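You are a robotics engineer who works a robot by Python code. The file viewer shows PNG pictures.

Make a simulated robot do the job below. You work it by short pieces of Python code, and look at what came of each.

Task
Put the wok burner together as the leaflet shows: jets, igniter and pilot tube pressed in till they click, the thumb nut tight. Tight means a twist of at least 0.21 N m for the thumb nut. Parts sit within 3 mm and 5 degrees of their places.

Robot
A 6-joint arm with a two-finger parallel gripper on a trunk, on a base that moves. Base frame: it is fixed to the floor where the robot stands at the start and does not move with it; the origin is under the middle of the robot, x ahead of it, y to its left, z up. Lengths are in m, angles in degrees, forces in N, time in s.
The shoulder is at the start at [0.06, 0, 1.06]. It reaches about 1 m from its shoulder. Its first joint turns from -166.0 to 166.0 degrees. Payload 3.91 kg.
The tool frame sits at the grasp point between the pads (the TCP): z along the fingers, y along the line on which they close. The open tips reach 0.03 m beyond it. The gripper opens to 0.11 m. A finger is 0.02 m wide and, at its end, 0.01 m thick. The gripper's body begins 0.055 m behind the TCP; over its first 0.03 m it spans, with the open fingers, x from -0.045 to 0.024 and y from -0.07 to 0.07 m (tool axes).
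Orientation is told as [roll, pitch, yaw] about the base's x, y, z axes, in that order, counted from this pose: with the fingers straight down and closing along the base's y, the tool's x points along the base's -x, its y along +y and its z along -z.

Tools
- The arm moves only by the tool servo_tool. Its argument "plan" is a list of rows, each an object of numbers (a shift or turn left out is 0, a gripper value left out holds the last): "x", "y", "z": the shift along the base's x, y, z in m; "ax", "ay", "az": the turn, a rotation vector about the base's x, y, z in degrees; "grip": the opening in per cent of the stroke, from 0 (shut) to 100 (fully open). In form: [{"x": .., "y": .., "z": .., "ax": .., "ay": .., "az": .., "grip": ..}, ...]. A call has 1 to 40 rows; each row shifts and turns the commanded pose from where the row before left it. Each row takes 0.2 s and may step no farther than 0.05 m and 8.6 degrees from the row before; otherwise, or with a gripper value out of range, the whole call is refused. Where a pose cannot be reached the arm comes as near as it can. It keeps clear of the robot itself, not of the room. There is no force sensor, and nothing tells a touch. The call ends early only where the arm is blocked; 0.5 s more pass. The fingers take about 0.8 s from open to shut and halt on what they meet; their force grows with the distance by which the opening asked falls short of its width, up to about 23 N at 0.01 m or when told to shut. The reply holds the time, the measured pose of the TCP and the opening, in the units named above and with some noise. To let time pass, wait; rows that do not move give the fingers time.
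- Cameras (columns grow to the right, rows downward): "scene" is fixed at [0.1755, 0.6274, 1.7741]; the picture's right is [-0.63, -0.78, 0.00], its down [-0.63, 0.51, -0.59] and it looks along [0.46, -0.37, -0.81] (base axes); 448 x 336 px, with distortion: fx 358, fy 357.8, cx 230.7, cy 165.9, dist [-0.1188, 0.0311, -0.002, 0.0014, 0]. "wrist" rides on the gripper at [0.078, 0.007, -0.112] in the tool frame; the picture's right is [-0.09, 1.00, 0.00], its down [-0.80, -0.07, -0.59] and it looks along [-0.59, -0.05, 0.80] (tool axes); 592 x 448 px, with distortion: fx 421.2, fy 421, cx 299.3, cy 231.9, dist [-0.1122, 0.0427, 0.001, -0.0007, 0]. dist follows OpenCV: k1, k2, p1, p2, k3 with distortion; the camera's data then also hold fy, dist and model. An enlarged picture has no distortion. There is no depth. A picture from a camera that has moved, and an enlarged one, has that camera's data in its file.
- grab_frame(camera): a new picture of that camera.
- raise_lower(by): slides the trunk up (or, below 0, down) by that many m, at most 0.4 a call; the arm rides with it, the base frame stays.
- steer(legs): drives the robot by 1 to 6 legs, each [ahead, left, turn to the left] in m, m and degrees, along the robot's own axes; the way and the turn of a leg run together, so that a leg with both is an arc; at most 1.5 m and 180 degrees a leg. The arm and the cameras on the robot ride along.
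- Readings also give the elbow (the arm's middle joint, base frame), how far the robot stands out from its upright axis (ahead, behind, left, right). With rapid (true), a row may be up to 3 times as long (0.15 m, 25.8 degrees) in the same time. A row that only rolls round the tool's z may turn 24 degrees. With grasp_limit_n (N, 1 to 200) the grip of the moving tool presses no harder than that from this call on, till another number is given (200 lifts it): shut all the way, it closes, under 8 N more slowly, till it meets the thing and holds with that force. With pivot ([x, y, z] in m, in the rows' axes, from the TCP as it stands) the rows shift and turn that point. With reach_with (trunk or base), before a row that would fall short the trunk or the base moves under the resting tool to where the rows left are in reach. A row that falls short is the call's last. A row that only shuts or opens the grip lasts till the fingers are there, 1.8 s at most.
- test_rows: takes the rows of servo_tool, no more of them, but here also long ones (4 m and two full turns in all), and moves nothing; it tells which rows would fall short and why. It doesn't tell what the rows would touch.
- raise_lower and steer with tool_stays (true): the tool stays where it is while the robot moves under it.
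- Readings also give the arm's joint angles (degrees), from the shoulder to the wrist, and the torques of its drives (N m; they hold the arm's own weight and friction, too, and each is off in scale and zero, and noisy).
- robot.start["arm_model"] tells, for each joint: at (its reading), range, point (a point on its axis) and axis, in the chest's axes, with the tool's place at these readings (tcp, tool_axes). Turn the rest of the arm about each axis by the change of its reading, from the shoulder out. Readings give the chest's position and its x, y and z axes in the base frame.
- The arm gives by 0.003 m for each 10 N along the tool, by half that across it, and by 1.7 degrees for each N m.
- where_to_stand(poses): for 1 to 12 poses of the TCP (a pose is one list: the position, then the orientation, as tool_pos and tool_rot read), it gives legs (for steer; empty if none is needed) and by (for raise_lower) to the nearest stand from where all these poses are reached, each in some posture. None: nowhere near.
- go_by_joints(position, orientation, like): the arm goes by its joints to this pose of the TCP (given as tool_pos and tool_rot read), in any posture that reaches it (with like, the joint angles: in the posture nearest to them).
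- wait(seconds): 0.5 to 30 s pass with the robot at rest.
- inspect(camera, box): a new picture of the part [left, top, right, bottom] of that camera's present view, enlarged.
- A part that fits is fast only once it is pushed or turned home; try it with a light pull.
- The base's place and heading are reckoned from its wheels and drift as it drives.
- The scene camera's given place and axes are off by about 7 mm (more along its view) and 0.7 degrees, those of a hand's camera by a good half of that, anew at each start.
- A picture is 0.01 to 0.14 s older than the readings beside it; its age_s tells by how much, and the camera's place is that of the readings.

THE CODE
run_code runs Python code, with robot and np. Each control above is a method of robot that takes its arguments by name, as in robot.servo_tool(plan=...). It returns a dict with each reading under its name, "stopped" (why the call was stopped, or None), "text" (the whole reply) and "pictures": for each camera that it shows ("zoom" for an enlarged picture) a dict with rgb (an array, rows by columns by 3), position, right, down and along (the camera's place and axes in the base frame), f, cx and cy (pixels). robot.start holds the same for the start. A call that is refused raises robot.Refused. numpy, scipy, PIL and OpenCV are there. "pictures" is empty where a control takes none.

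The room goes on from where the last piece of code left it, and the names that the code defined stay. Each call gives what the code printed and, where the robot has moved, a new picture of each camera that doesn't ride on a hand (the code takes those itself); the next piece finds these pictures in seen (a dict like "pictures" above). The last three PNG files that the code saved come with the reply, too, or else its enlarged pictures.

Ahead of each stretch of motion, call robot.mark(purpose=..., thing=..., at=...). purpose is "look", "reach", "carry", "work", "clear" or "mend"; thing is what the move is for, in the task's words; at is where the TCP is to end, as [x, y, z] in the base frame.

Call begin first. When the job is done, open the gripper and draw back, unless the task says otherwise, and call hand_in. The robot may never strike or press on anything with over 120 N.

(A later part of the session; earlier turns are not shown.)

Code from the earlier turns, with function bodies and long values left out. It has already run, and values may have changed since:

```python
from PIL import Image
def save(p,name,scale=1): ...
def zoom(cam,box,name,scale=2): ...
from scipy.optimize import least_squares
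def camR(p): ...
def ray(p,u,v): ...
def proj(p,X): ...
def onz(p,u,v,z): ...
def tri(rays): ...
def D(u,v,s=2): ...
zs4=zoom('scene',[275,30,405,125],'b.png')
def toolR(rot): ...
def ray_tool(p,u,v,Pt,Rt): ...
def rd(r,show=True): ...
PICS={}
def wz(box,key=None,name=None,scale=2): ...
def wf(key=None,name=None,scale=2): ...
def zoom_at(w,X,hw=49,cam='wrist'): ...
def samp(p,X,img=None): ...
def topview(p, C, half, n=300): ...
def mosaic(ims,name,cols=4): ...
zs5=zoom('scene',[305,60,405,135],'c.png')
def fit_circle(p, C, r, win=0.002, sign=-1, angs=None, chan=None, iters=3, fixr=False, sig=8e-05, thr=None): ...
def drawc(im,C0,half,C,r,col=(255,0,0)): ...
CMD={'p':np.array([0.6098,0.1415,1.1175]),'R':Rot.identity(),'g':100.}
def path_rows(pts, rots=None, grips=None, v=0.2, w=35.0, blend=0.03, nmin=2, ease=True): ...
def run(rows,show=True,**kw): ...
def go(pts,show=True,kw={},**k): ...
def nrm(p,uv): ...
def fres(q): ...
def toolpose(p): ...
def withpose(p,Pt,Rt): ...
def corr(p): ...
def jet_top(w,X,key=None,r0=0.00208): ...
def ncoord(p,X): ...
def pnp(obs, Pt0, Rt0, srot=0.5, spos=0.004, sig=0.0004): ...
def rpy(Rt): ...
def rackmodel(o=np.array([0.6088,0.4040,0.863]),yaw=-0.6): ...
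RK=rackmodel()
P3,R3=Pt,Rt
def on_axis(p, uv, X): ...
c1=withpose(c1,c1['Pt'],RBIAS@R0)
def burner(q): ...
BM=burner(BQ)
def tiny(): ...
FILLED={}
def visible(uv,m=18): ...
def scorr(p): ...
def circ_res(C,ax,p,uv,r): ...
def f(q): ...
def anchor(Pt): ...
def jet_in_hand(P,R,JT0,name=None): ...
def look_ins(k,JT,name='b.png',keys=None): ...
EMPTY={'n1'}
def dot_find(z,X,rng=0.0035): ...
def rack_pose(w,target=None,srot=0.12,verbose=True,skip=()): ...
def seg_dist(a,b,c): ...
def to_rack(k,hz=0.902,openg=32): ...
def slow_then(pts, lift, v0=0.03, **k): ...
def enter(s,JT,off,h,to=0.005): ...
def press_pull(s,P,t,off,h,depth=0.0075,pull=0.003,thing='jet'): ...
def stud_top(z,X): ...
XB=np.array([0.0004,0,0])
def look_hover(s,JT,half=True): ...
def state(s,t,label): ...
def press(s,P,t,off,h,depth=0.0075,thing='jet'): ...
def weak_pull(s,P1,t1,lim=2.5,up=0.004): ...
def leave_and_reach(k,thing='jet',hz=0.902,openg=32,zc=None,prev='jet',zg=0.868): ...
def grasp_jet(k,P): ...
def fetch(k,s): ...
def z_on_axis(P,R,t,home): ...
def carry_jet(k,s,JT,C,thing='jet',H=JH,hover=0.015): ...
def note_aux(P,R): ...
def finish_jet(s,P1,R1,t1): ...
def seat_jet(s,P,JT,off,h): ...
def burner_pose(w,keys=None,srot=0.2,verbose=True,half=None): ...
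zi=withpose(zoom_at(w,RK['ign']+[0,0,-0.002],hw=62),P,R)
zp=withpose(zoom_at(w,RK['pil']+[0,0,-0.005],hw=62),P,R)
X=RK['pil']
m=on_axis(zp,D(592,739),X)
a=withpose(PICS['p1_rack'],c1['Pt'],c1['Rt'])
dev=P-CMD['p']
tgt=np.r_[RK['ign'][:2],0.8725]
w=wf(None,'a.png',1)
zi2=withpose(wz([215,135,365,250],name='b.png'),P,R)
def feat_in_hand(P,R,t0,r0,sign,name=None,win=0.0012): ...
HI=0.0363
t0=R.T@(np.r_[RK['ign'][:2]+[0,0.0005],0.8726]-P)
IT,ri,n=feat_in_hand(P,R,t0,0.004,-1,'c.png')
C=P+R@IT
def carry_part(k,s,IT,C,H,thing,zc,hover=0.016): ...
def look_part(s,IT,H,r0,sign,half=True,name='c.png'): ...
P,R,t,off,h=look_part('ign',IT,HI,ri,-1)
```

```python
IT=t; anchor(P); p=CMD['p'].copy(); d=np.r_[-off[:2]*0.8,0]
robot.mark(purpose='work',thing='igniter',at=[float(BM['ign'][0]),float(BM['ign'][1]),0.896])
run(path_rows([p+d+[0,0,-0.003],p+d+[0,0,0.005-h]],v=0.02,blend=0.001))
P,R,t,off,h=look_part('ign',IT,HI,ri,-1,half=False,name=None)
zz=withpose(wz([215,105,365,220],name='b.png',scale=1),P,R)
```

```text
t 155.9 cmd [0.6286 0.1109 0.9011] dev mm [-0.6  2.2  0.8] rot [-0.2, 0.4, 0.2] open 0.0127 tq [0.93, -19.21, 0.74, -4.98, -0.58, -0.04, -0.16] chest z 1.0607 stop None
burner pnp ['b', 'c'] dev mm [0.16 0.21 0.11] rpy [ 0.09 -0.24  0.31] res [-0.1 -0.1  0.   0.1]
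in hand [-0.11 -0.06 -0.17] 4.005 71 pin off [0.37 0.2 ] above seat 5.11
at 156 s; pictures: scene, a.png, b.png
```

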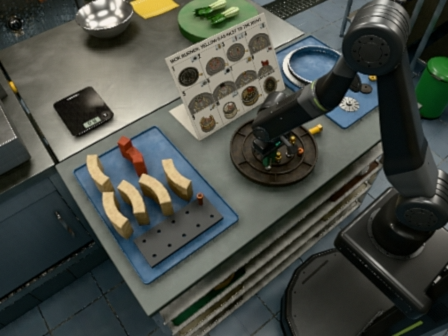

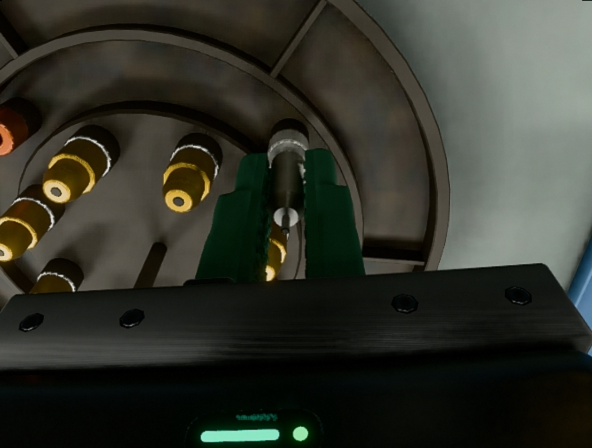

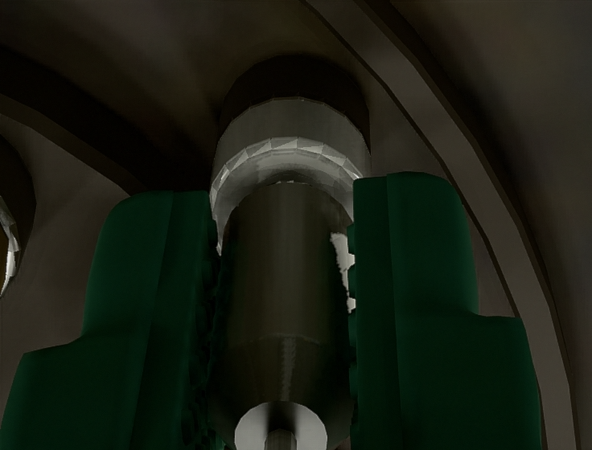

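```python
def press_part(s,P,t,off,h,H,r0,sign,depth=0.0075):
    home=BM[s]+XB*0.5+[0,0,H]
    anchor(P); p=CMD['p'].copy(); d=np.r_[-off[:2]*0.6,0]
    run(path_rows([p+d+[0,0,-h-depth]],v=0.02))
    P1,R1=burner_pose(wf(),keys=list('abcdefgh')); t1,r1,n=feat_in_hand(P1,R1,t,r0,sign,win=0.0016)
    a=z_on_axis(P1,R1,t1,home); print('pressed: in hand',np.round(t1*1e3,2),round(r1*1e3,3),n,'on axis',np.round(a*1e3,2),'top off',np.round((P1+R1@t1-home)*1e3,2))
    wz([215,105,365,220],name='a.png',scale=1)
    assert abs(a[2])<0.0015
    run(path_rows([[CMD['p'][0],CMD['p'][1],P1[2]]],v=0.04),show=False)
    run([{'grip':0}]+path_rows([CMD['p']+[0,0,0.004]],v=0.015),grasp_limit_n=3.0)
    P2,R2=burner_pose(wf(),keys=list('abcdefgh')); t2,r2,n=feat_in_hand(P2,R2,R2.T@(home+a-P2),r0,sign,name='c.png',win=0.0016)
    b=z_on_axis(P2,R2,t2,home); print('pulled: in hand',np.round(t2*1e3,2),round(r2*1e3,3),n,'on axis',np.round(b*1e3,2),'hand rose',round((P2-P1)[2]*1e3,2))
    wz([215,105,365,220],name='b.png',scale=1)
    ok=abs(b[2]-a[2])<0.0007 and (P2-P1)[2]>0.0015 and n>55; print('HOLDS' if ok else 'NOT SURE'); return ok
ok=press_part('ign',P,t,off,h,HI,ri,-1)
```

```text
t 157.1 cmd [0.6285 0.111  0.8886] dev mm [0.7 1.6 7.4] rot [-0.1, 0.3, 0.3] open 0.0127 tq [-0.21, -10.66, 0.78, -0.95, 0.28, -0.03, -0.18] chest z 1.0613 stop None
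burner pnp ['b', 'c'] dev mm [ 0.52 -0.09  6.56] rpy [ 0.11 -0.24  0.32] res [-0.1 -0.1  0.   0.1]
pressed: in hand [-0.1  -0.07 -0.17] 4.009 72 on axis [-0.   -0.03 -0.24] top off [ 0.47 -0.1  -0.94]
t 159.2 cmd [0.6285 0.111  0.8992] dev mm [ 0.2  0.5 -1.7] rot [-0.1, 0.4, 0.2] open 0.0139 tq [-0.35, -21.36, 0.69, -5.08, -0.46, 0.2, -0.17] chest z 1.0582 stop None
burner pnp ['b', 'c'] dev mm [-0.1  -0.02 -2.21] rpy [ 0.08 -0.24  0.31] res [-0.  -0.2  0.   0.1]
pulled: in hand [-0.32 -0.03  0.92] 3.99 72 on axis [ 0.    0.02 -0.11] hand rose 1.79
HOLDS
at 159 s; pictures: scene, a.png, c.png, b.png
```

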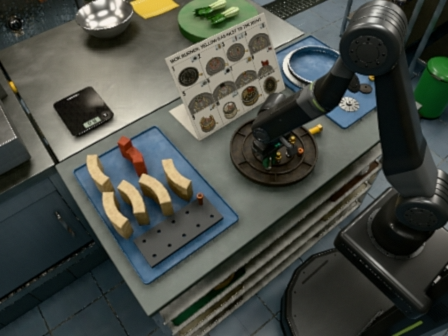

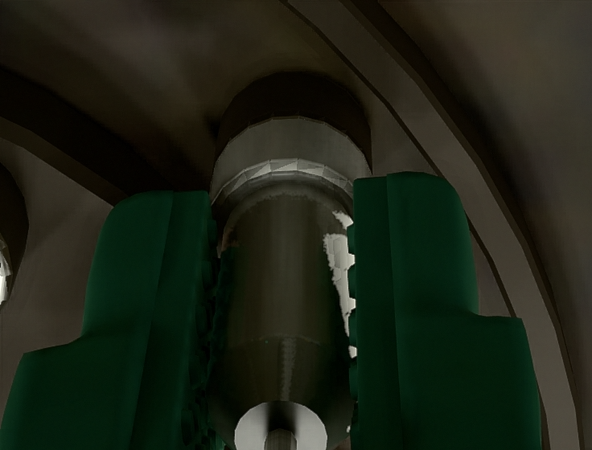

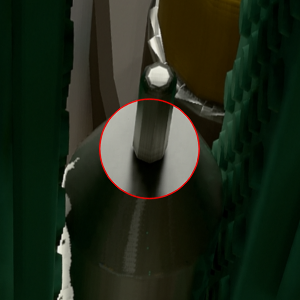

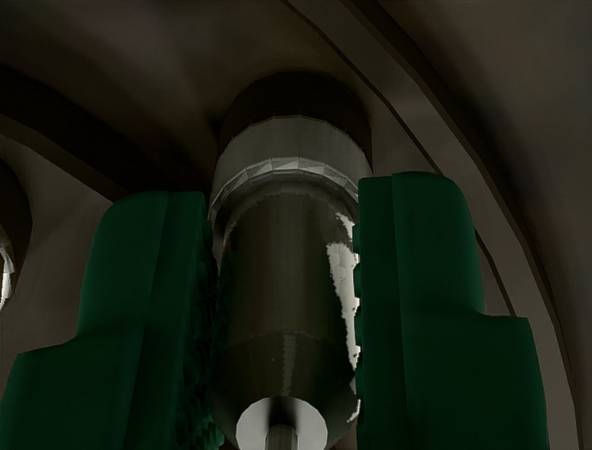

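```python
FILLED['ign']=None
leave_and_reach('pil',thing='pilot tube',prev='igniter',hz=0.922,openg=28,zc=0.965,zg=0.892)
w=wf(None,'a.png',1); P,R=rack_pose(w); w=withpose(w,P,R)
X=np.r_[RK['pil'][:2],0.8823]; z=withpose(zoom_at(w,X),P,R); C,r_,e,n=fit_circle(z,X,0.0063,0.0015,sign=1); print(C,r_,n)
assert n>70 and np.linalg.norm(C-X)<0.002
dev=P-CMD['p']; anchor(P-0.25*dev); tgt=np.r_[C[:2],0.892]
run(path_rows([[tgt[0],tgt[1],0.91],tgt],v=0.06,blend=0.006)+[{'grip':0}])
w=wf(None,'a.png',1); P,R=rack_pose(w)
HP=0.046
PT,rp,n=feat_in_hand(P,R,R.T@(X-P),0.0063,1,'c.png',win=0.0016); print(PT*1e3,rp,n)
zp2=withpose(wz([215,115,365,230],name='b.png'),P,R)
```

```text
t 162.6 cmd [0.6633 0.3534 0.922 ] dev mm [-2.   1.7  0.1] rot [-0.1, 0.1, 0.3] open 0.0304 tq [0.83, -24.71, 0.65, -8.29, -0.76, 0.03, -0.14] chest z 1.0591 stop None
rack pnp ['f1', 'f2'] dev mm [-1.9   0.65  0.13] rpy [-0.16 -0.09  0.07] res 0.08
[0.6633 0.3534 0.8823] 0.0063375503200405435 90
t 164.6 cmd [0.6633 0.3534 0.892 ] dev mm [ 0.1  1.4 -0.6] rot [-0.1, 0.1, 0.3] open 0.0167 tq [0.85, -25.57, 0.73, -7.18, -0.76, -0.03, -0.13] chest z 1.0591 stop None
rack pnp ['f1', 'f2'] dev mm [-0.28  0.96  0.09] rpy [-0.12 -0.08  0.07] res 0.05
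[-0.3567 -0.0227  9.7942] 0.006359237453926376 90
at 165 s; pictures: scene, a.png, c.png, b.png
```

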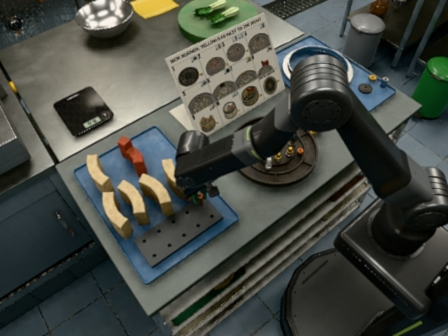

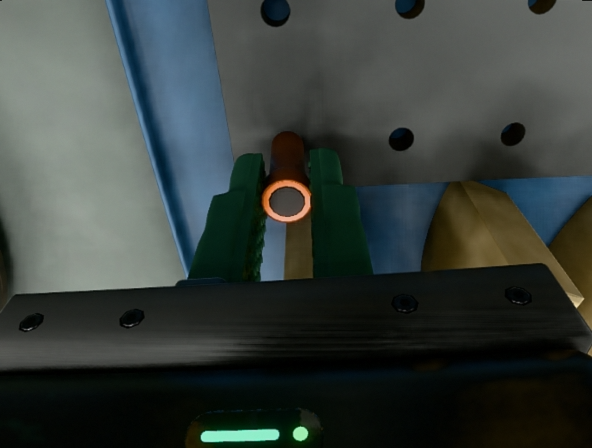

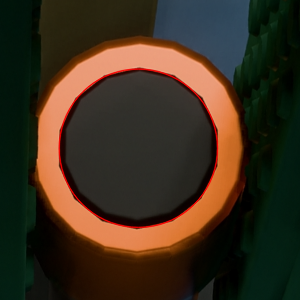

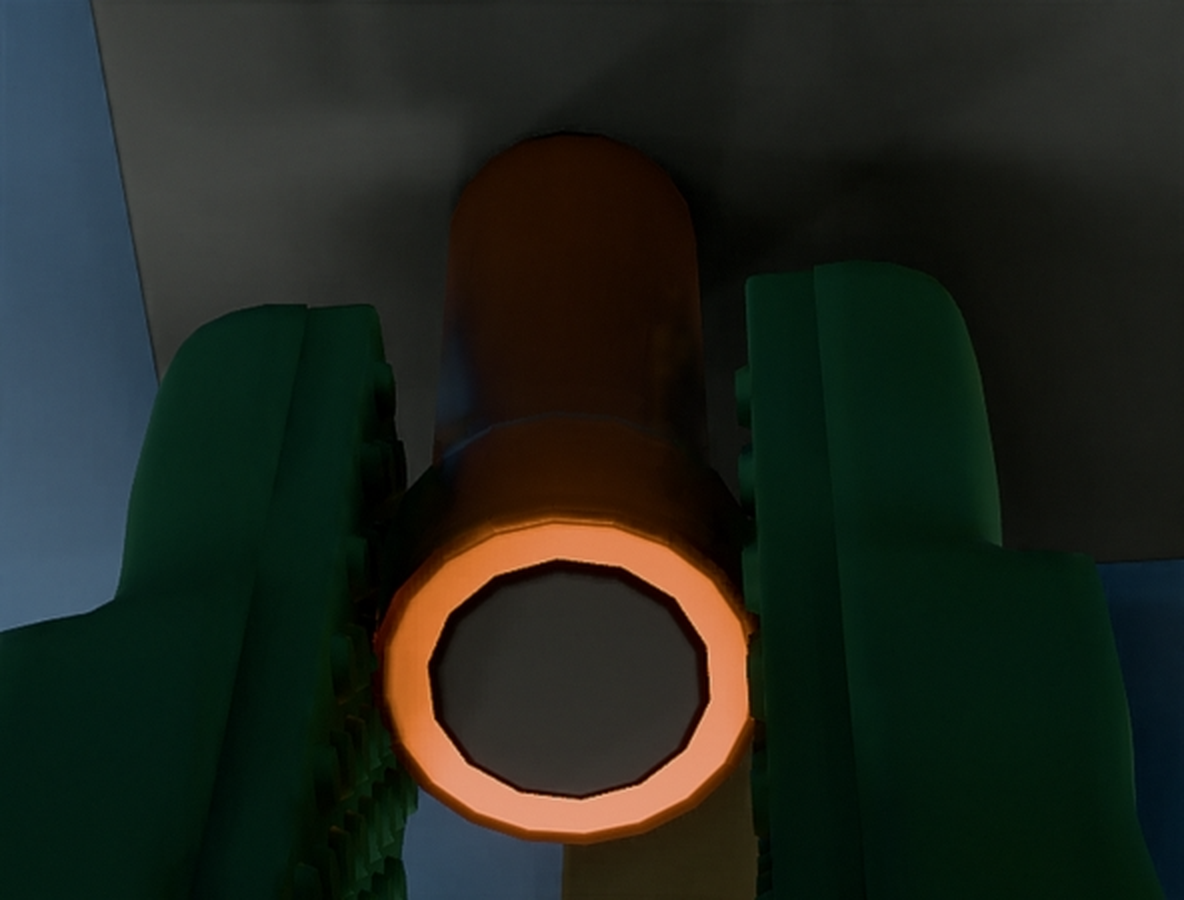

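```python
def foot(P,R,t,H,r0,z=None,name=None,chan=None,sign=0):
    X=P+R@(t+[0,0,H]); z=z or withpose(zoom_at(withpose(PICS['p3'],P,R),X),P,R)
    C,r_,e,n=fit_circle(z,X,r0,0.0015,sign=sign,angs=np.arange(95,266,2.),fixr=True,iters=4,chan=chan)
    if name: Image.fromarray(drawc(topview(z,X,0.012),X,0.012,C,r_)).save(name)
    return R.T@(C-P),n
red=lambda im:np.clip(im[...,0]-im[...,2]*0.9+20,0,255)
print('foot',foot(P,R,PT,HP,0.0069,z=zp2,chan=red,sign=-1))
C=P+R@PT; anchor(P)
carry_part('pil','pil',PT,C,HP,'pilot tube',0.995)
P,R,t,off,h=look_part('pil',PT,HP,rp,1,name=None)
zz=withpose(wz([215,95,365,210],name='b.png'),P,R)
print('foot',foot(P,R,t,HP,0.0069,name='c.png'))
```

```text
foot (array([-0.    , -0.001 ,  0.0558]), 86)
t 169.1 cmd [ 0.6064 -0.0103  0.9318] dev mm [ 1.8 -1.2 -0.6] rot [-0.1, 0.1, 0.3] open 0.0167 tq [1.45, -16.26, 0.78, -5.78, -0.63, 0.04, -0.17] chest z 1.061 stop None
burner pnp ['a', 'b', 'c', 'd', 'pil'] dev mm [ 1.15 -1.93 -0.21] rpy [-0.01 -0.17  0.26] res [ 0.1 -0.1 -0.1  0.  -0.   0.1  0.3  0.1 -0.1 -0.2]
in hand [-0.4  -0.03  9.79] 6.36 90 pin off [ 1.08 -0.44] above seat 15.79
foot (array([ 0.    , -0.001 ,  0.0558]), 66)
at 169 s; pictures: scene, a.png, b.png, c.png
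```

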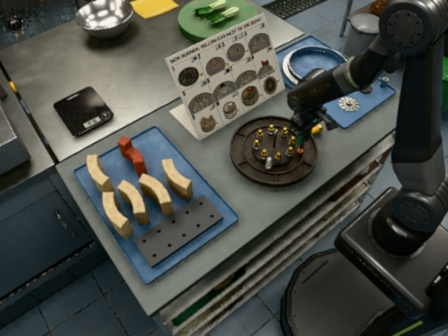

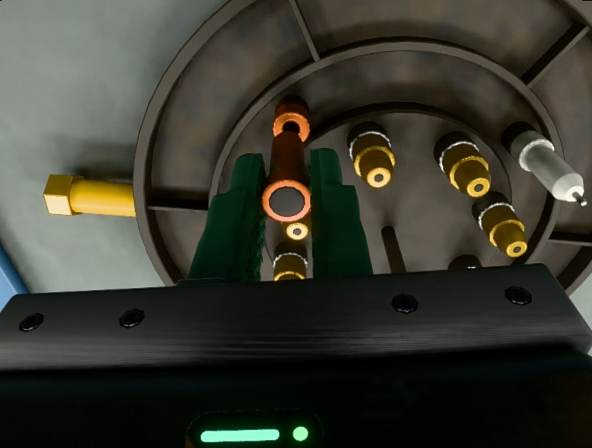

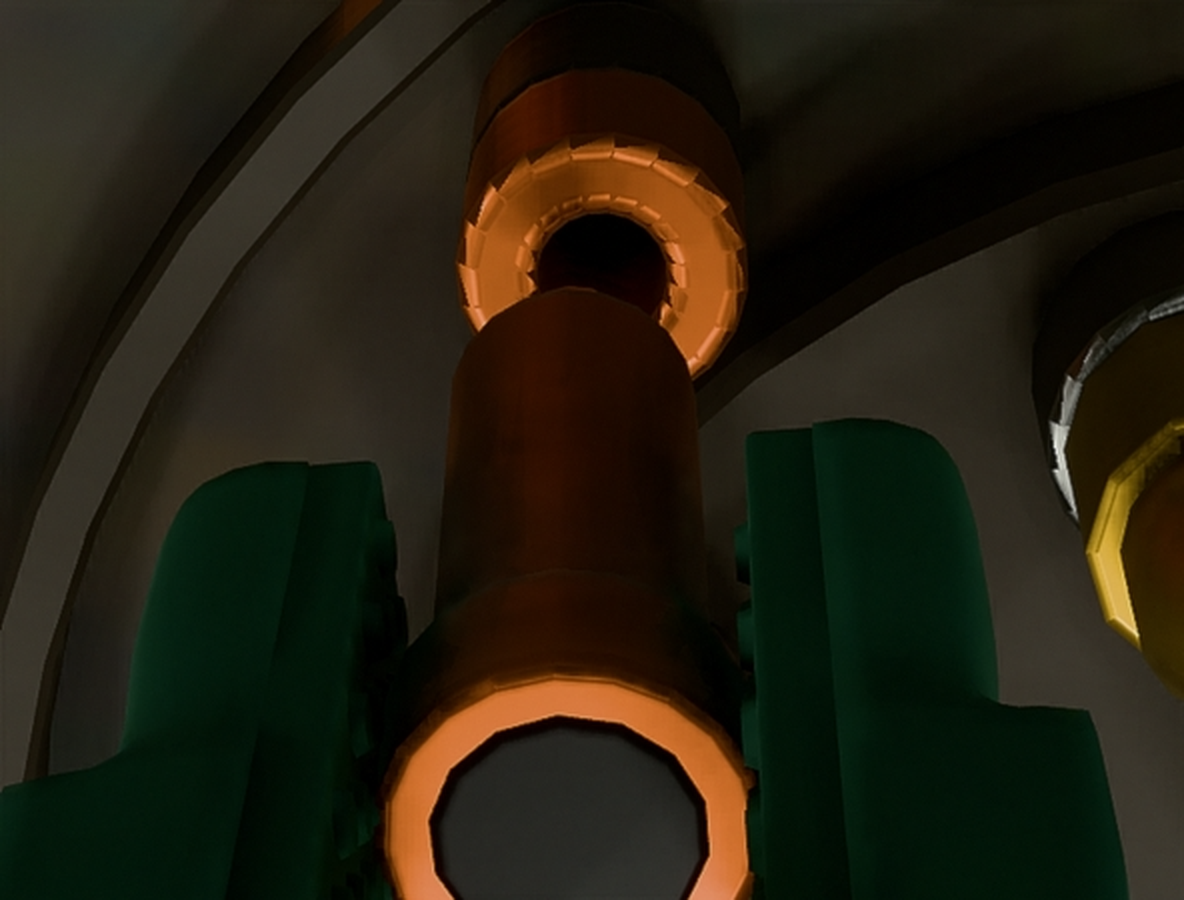

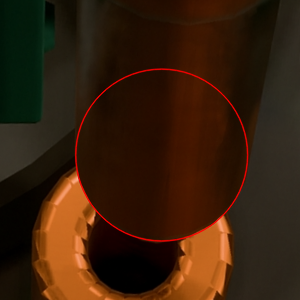

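```python
PT=t; ft,n=foot(P,R,t,HP,0.0069); pin=ft+(ft-t)*0.006/HP
off=P+R@pin-BM['pil']-XB*0.5; print(off*1e3)
anchor(P); p=CMD['p'].copy(); d=np.r_[-off[:2]*0.75,0]
robot.mark(purpose='work',thing='pilot tube',at=[float(BM['pil'][0]),float(BM['pil'][1]),0.916])
run(path_rows([p+d+[0,0,-0.003],p+d+[0,0,0.005-h]],v=0.02,blend=0.001))
P,R,t,off,h=look_part('pil',PT,HP,rp,1,half=False,name=None)
ft,n=foot(P,R,t,HP,0.0069,name='c.png'); print('foot',ft*1e3,n,'off',(P+R@ft-BM['pil']-XB*0.5)*1e3)
zz=withpose(wz([215,95,365,210],name='b.png',scale=1),P,R)
```

```text
[ 0.6185 -1.5052  9.7888]
t 170.4 cmd [ 0.6071 -0.0111  0.9208] dev mm [0.1 1.9 1. ] rot [-0.1, 0.1, 0.3] open 0.0167 tq [1.22, -17.09, 0.69, -4.66, -0.61, -0.04, -0.19] chest z 1.061 stop None
burner pnp ['b', 'c', 'd'] dev mm [-0.03 -0.04 -1.12] rpy [ 0.04 -0.26  0.24] res [-0.  -0.1 -0.1  0.   0.1  0. ]
in hand [-0.4  -0.03  9.79] 6.363 90 pin off [0.68 0.7 ] above seat 3.88
foot [ 0.0446 -0.9713 55.7916] 71 off [ 0.2094 -0.2489  3.8761]
at 170 s; pictures: scene, a.png, c.png, b.png
```

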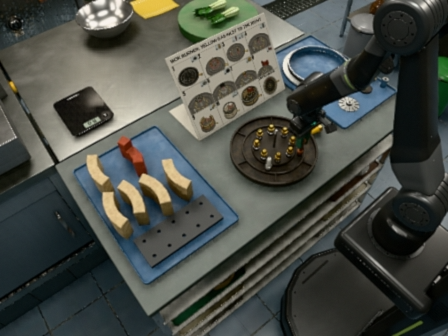

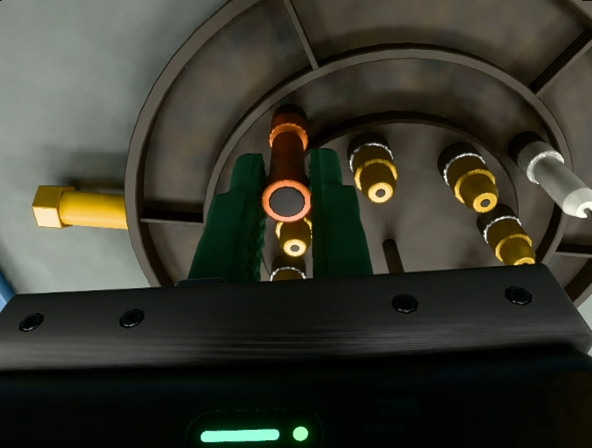

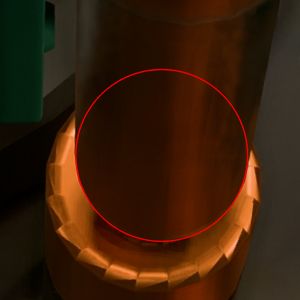

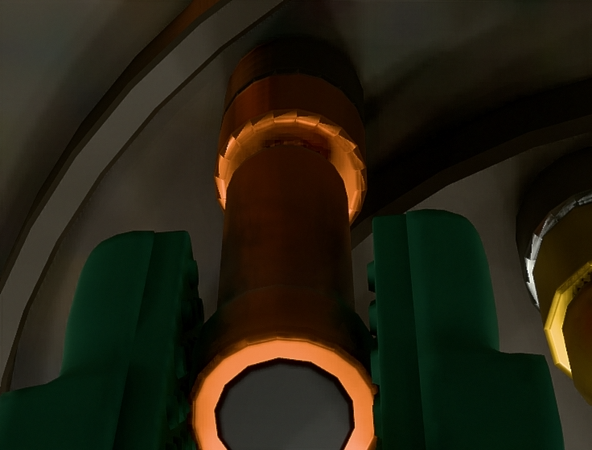

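```python
ok=press_part('pil',P,t,off,h,HP,rp,1)
```

```text
t 171.5 cmd [ 0.6067 -0.0115  0.9083] dev mm [0.8 0.9 6.8] rot [-0.2, -0.1, 0.3] open 0.0167 tq [0.5, -10.71, 0.7, -0.8, -0.16, 0.03, -0.07] chest z 1.0606 stop None
burner pnp ['b', 'c', 'd'] dev mm [ 0.54 -0.11  6.36] rpy [ 0.04 -0.27  0.28] res [-0.  -0.1 -0.   0.1  0.1  0.1]
pressed: in hand [-0.49 -0.12  9.79] 6.36 90 on axis [ 0.02  0.12 -0.11] top off [ 0.67  0.03 -1.14]
t 173.5 cmd [ 0.6067 -0.0115  0.9187] dev mm [0.7 0.4 0.2] rot [-0.2, 0.2, 0.4] open 0.018 tq [-0.45, -18.28, 0.8, -5.89, -0.39, -0.02, -0.16] chest z 1.0591 stop None
burner pnp ['b', 'c', 'd'] dev mm [ 0.42 -0.04 -0.81] rpy [-0.04 -0.24  0.27] res [-0.  -0.1 -0.   0.1  0.   0. ]
pulled: in hand [ 0.18 -0.05 11.96] 6.308 90 on axis [ 0.02  0.14 -0.33] hand rose 3.19
HOLDS
at 174 s; pictures: scene, a.png, c.png, b.png
```

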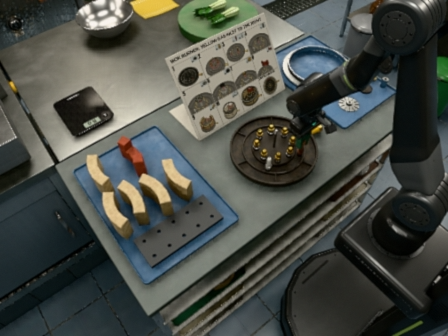

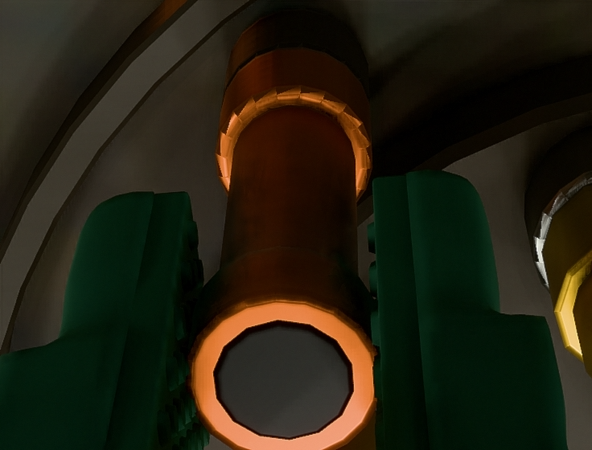

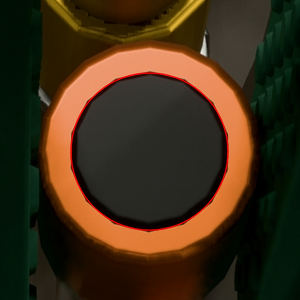

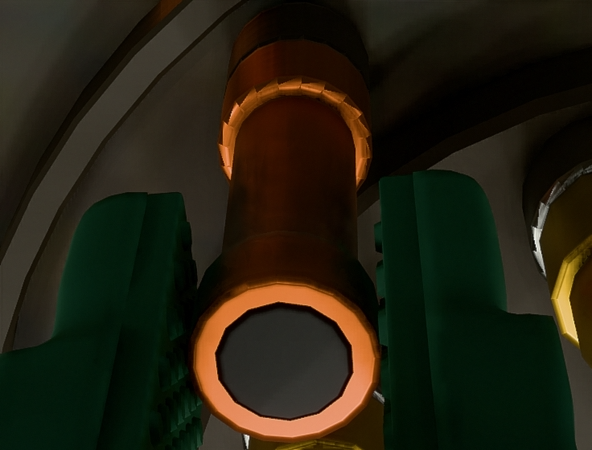

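```python
FILLED['pil']=None
a=scorr(zs4); b=scorr(zs5)
for zt in (0.824,):
    f=onz(a,*D(731,394),zt); print('spacer foot',f,'top',on_axis(a,D(748,345),f))
    print('nut',onz(a,*D(659,336),zt+0.014),'cap',onz(b,*D(536,247),zt+0.008),'disc',onz(b,*D(390,379),zt+0.016),onz(b,*D(384,399),zt+0.002))
    print('ring',onz(a,*D(283,257),zt+0.03))
# tray floor height from the rack's side in the hand camera
w=withpose(PICS['p3'],P3,R3); c=onz(w,*D(246,206),0.8363); print('rack corner',c,on_axis(w,D(266,187),c))
z=zoom('scene',[300,55,420,145],'a.png')
print(robot.test_rows(plan=[{'z':0.07},{'x':0.05,'y':-0.53},{'z':-0.12}])['text'])
```

```text
spacer foot [ 0.6437 -0.5448  0.824 ] top [ 0.6463 -0.5438  0.8603]
nut [ 0.6969 -0.5373  0.838 ] cap [ 0.6799 -0.4721  0.832 ] disc [ 0.6618 -0.343   0.84  ] [ 0.6624 -0.3455  0.826 ]
ring [ 0.8812 -0.3979  0.854 ]
rack corner [0.5851 0.33   0.8363] [0.5852 0.33   0.8229]
every row is in reach
at 174 s; pictures: scene, a.png
```

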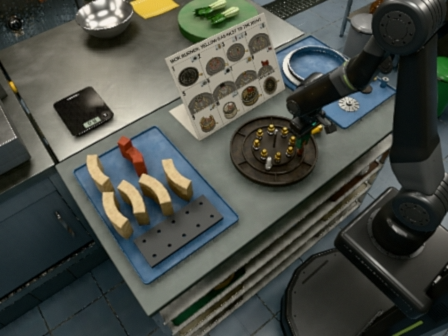

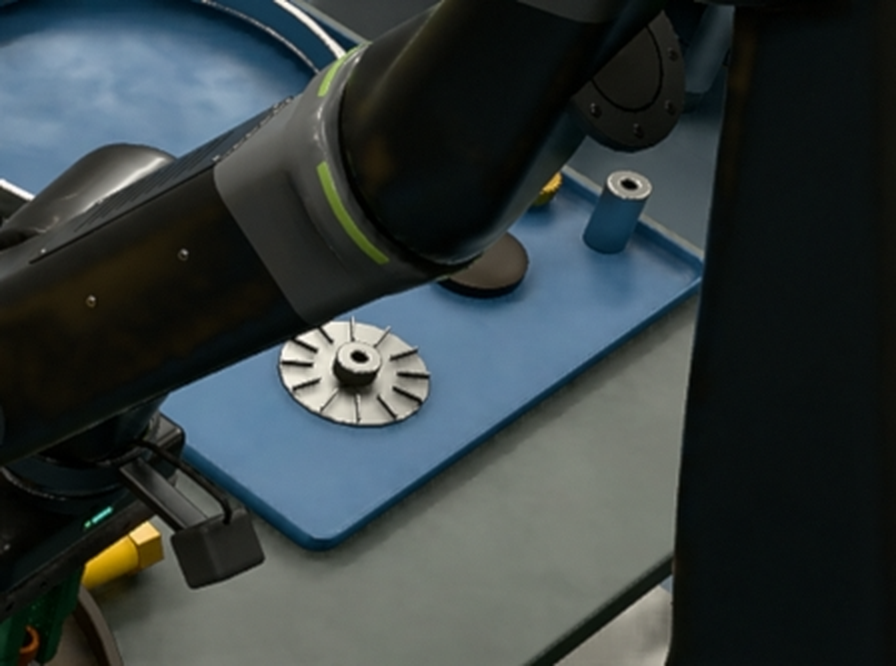

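```python
p=CMD['p'].copy()
robot.mark(purpose='clear',thing='pilot tube',at=[float(x) for x in p])
run([{'grip':30}],show=False,grasp_limit_n=200)
robot.mark(purpose='reach',thing='spacer',at=[0.645,-0.544,0.87])
r=go([[p[0],p[1],0.975],[0.645,-0.544,0.965]],v=0.2,blend=0.025,grips=[(0.3,40)])
w=wf('q1','a.png',2); Q1=corr(w); print(Q1['Pt'],rpy(Q1['Rt']))
z=zoom('scene',[225,110,325,185],'b.png')
```

```text
t 178.6 cmd [ 0.645 -0.544  0.965] dev mm [1.4 2.  0.2] rot [0.1, 0.3, 0.3] open 0.044 tq [0.88, -30.14, 0.72, -10.11, -0.95, -0.03, -0.11] chest z 1.0611 stop None
[ 0.6449 -0.541   0.9665] [0.1201 0.2161 0.2189]
at 179 s; pictures: scene, a.png, b.png
```

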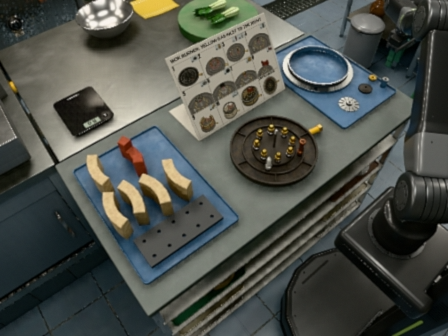

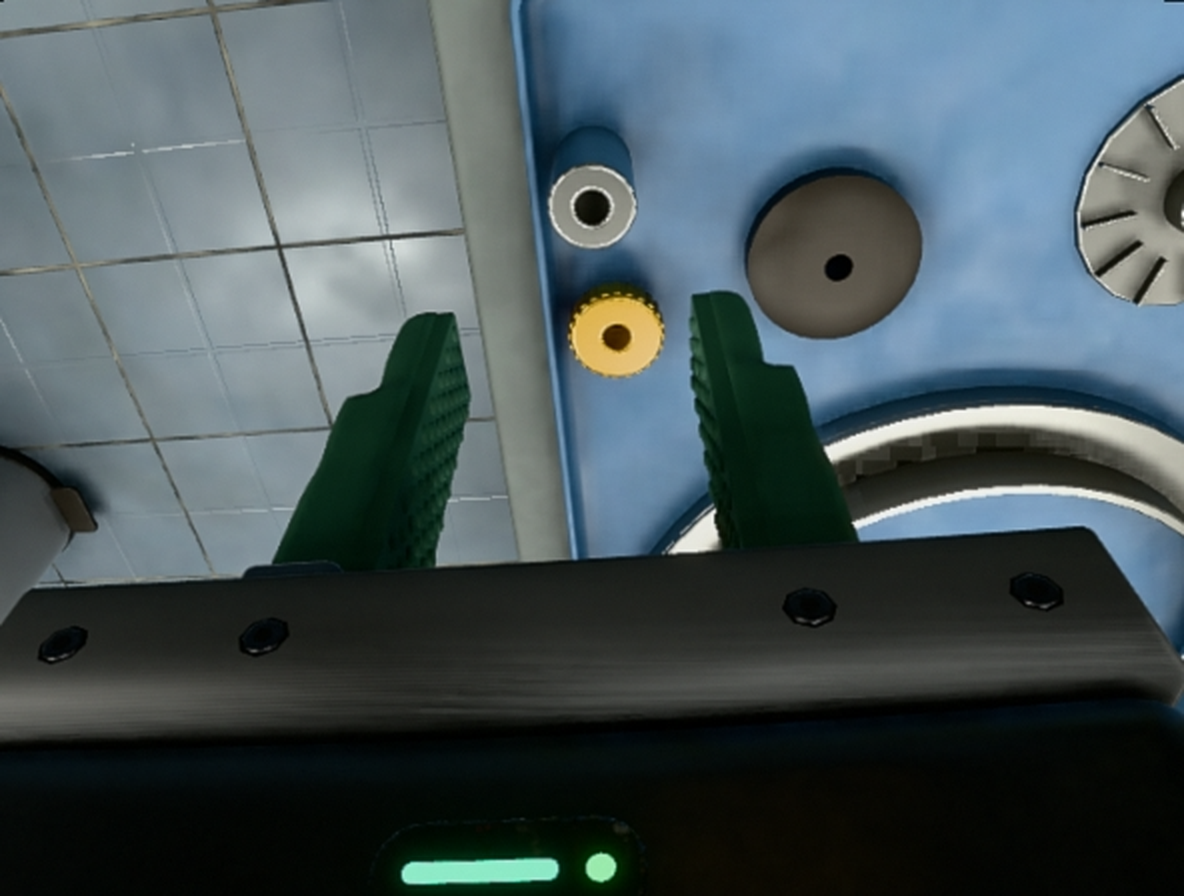

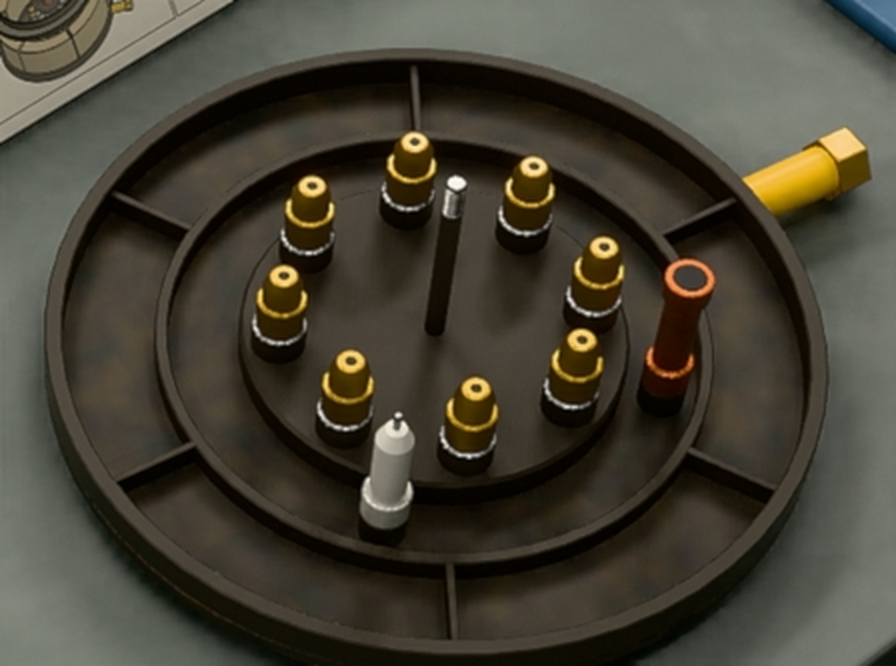

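```python
ZQ={}
for k,uv in {'sp':(592,195),'nut':(616,330),'cap':(835,255)}.items():
    u,v=D(*uv); hw=49 if k!='cap' else 62; z=wz([u-hw,v-hw*0.757,u+hw,v+hw*0.757]); ZQ[k]=corr(z)
save(ZQ['sp'],'a.png',2); save(ZQ['nut'],'b.png',2); save(ZQ['cap'],'c.png',2)
ZQ['ring']=corr(wz([320,160,592,290]))
ZQ['s_small']=scorr(robot.inspect(camera='scene',box=[330,62,404,118])['pictures']['zoom'])
ZQ['s_ring']=scorr(robot.inspect(camera='scene',box=[275,35,360,99])['pictures']['zoom'])
ZQ['s_burner']=scorr(robot.inspect(camera='scene',box=[222,108,327,190])['pictures']['zoom'])
ZQ['s_br1']=scorr(robot.inspect(camera='scene',box=[78,130,158,192])['pictures']['zoom'])
ZQ['s_br2']=scorr(robot.inspect(camera='scene',box=[90,172,170,242])['pictures']['zoom'])
ZQ['s_br3']=scorr(robot.inspect(camera='scene',box=[125,152,205,222])['pictures']['zoom'])
```

```text
at 179 s; pictures: a.png, b.png, c.png
```

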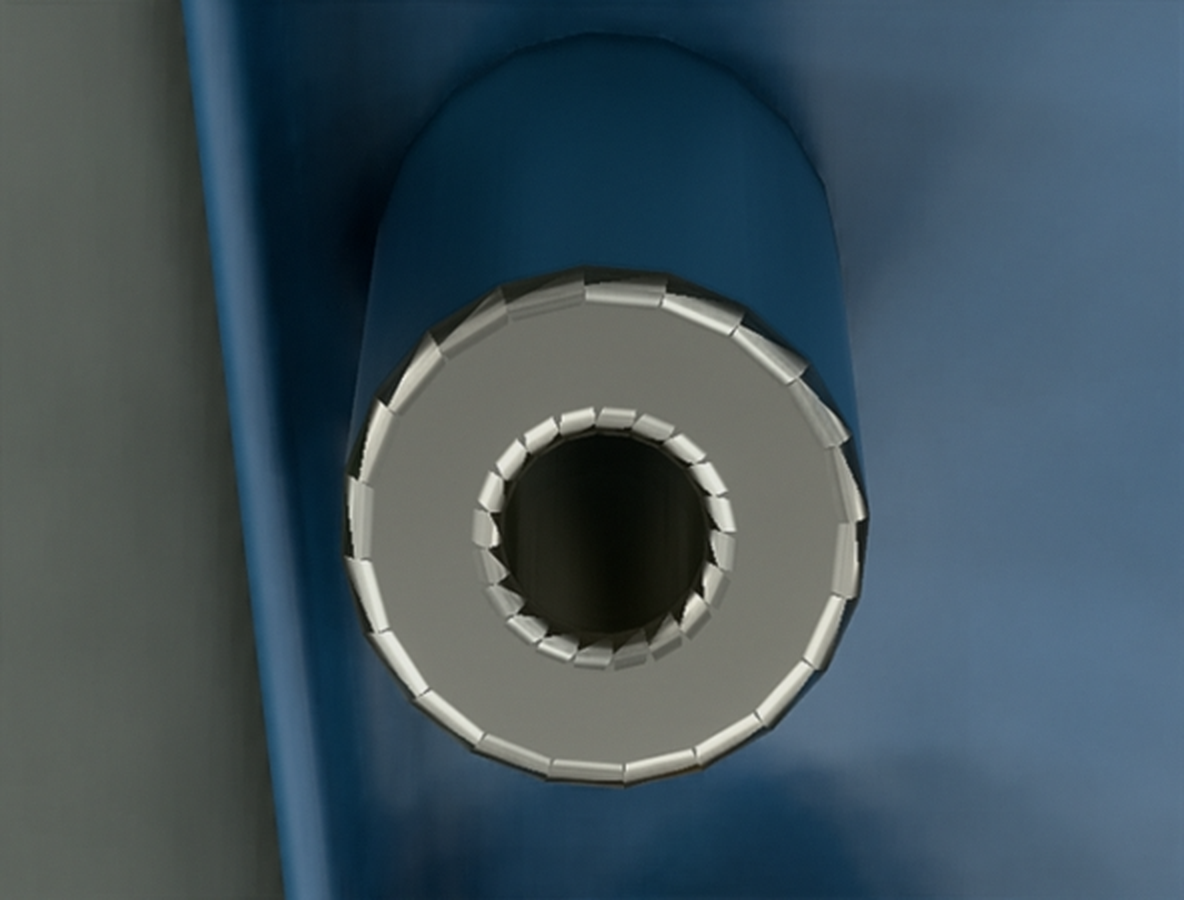

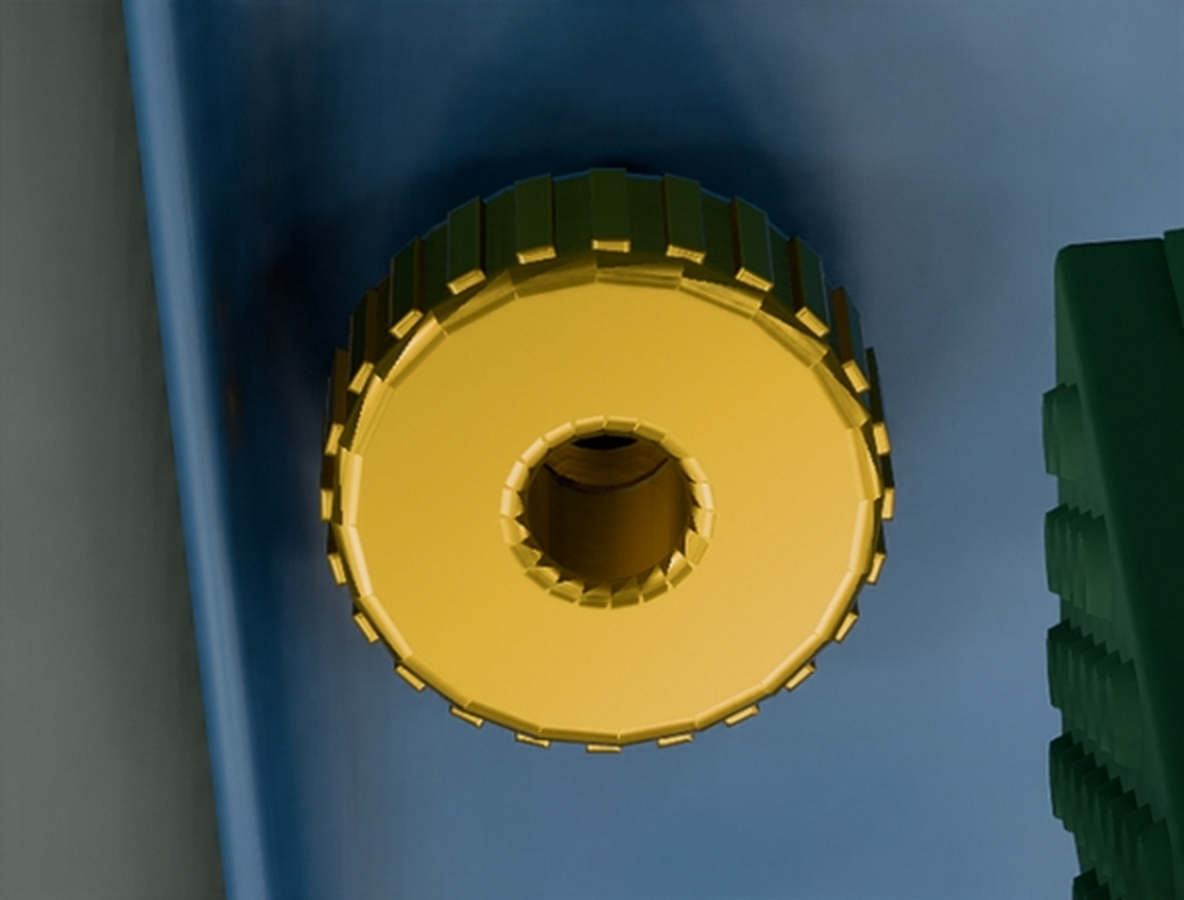

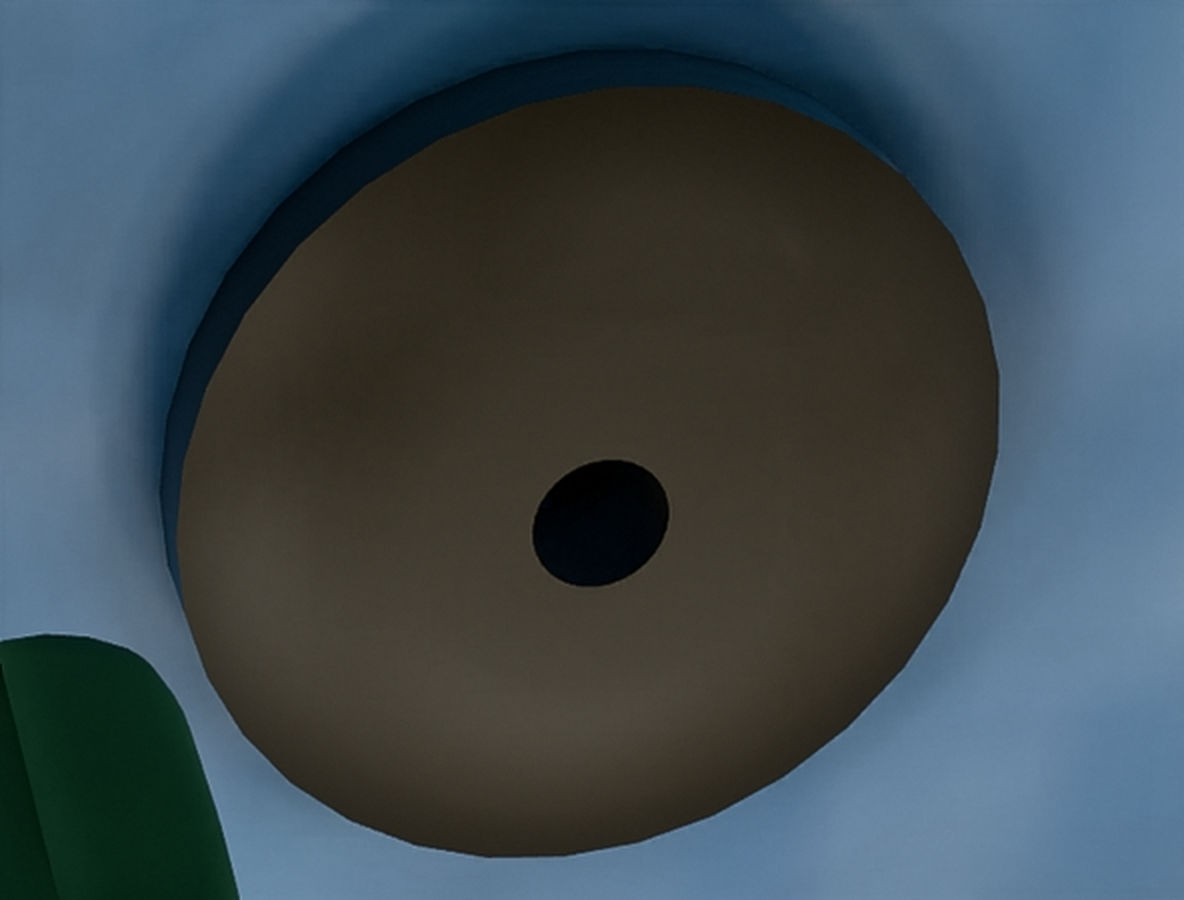

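```python
def cfit(p,pts,z):
    X=np.array([onz(p,*D(*uv),z) for uv in pts]); s=least_squares(lambda q:np.hypot(*(X[:,:2]-q[:2]).T)-q[2],np.r_[X[:,:2].mean(0),0.01],x_scale=1e-3); return s.x,np.abs(s.fun).max()
def cyl(p,bot,top,z0):
    def f(q):
        Xb=np.array([onz(p,*D(*uv),z0) for uv in bot]); Xt=np.array([onz(p,*D(*uv),q[3]) for uv in top])
        return np.r_[np.hypot(*(Xb[:,:2]-q[:2]).T)-q[2],np.hypot(*(Xt[:,:2]-q[:2]).T)-q[2]]
    c,_=cfit(p,top,z0+0.01); s=least_squares(f,np.r_[c,z0+0.01],x_scale=1e-3); return s.x,np.abs(s.fun).max()
ZT=0.823
print('spacer',cyl(ZQ['sp'],[(381,222),(408,152),(466,82),(524,48),(590,33),(664,38),(736,74),(791,123),(825,186)],[(345,553),(347,475),(372,400),(428,333),(500,286),(585,266),(668,273),(745,306),(807,362),(850,436),(869,515),(860,597),(828,668),(772,728),(700,770),(625,786),(548,779),(473,750),(412,702),(368,636)],ZT))
print('nut',cyl(ZQ['nut'],[(608,168),(683,177),(533,177),(750,203),(464,204),(806,246),(405,249)],[(610,240),(687,248),(535,250),(756,274),(464,276),(817,316),(401,319),(860,372),(355,376),(889,437),(328,438),(894,503),(321,504),(882,572),(331,572),(851,632),(361,632),(804,682),(407,682),(744,721),(465,721),(676,744),(532,746),(603,753)],ZT))
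cap=cyl(ZQ['cap'],[(160,490),(167,415),(189,345),(226,274),(278,208),(345,147),(420,100),(500,67),(585,51),(666,49),(745,66)],[(178,535),(184,460),(207,386),(245,314),(298,245),(365,186),(441,139),(526,104),(614,87),(700,87),(777,103),(846,134),(906,177),(954,235),(985,303),(999,375),(997,451),(980,527),(949,600),(904,667),(848,726),(783,777),(714,816),(640,842),(566,855),(488,856),(415,845),(348,819),(290,781),(243,733)],ZT); print('cap',cap,'hole',on_axis(ZQ['cap'],D(601,523),cap[0][:3]))
print('tray rim',onz(Q1,*D(530,150),ZT),onz(Q1,*D(548,330),ZT),onz(Q1,*D(522,150),ZT+0.008))
save(ZQ['s_small'],'a.png',2); save(ZQ['s_ring'],'b.png',2); save(ZQ['ring'],'c.png',2)
```

```text
spacer (array([ 0.6423, -0.5382,  0.0119,  0.8626]), np.float64(0.0001608064610227368))
nut (array([ 0.6974, -0.5348,  0.0159,  0.8321]), np.float64(0.00011285613245375428))
cap (array([ 0.6762, -0.4636,  0.028 ,  0.8309]), np.float64(0.00012221573399082836)) hole [ 0.6762 -0.4635  0.8358]
tray rim [ 0.6363 -0.557   0.823 ] [ 0.6976 -0.5584  0.823 ] [ 0.634  -0.5586  0.831 ]
at 179 s; pictures: a.png, b.png, c.png
```

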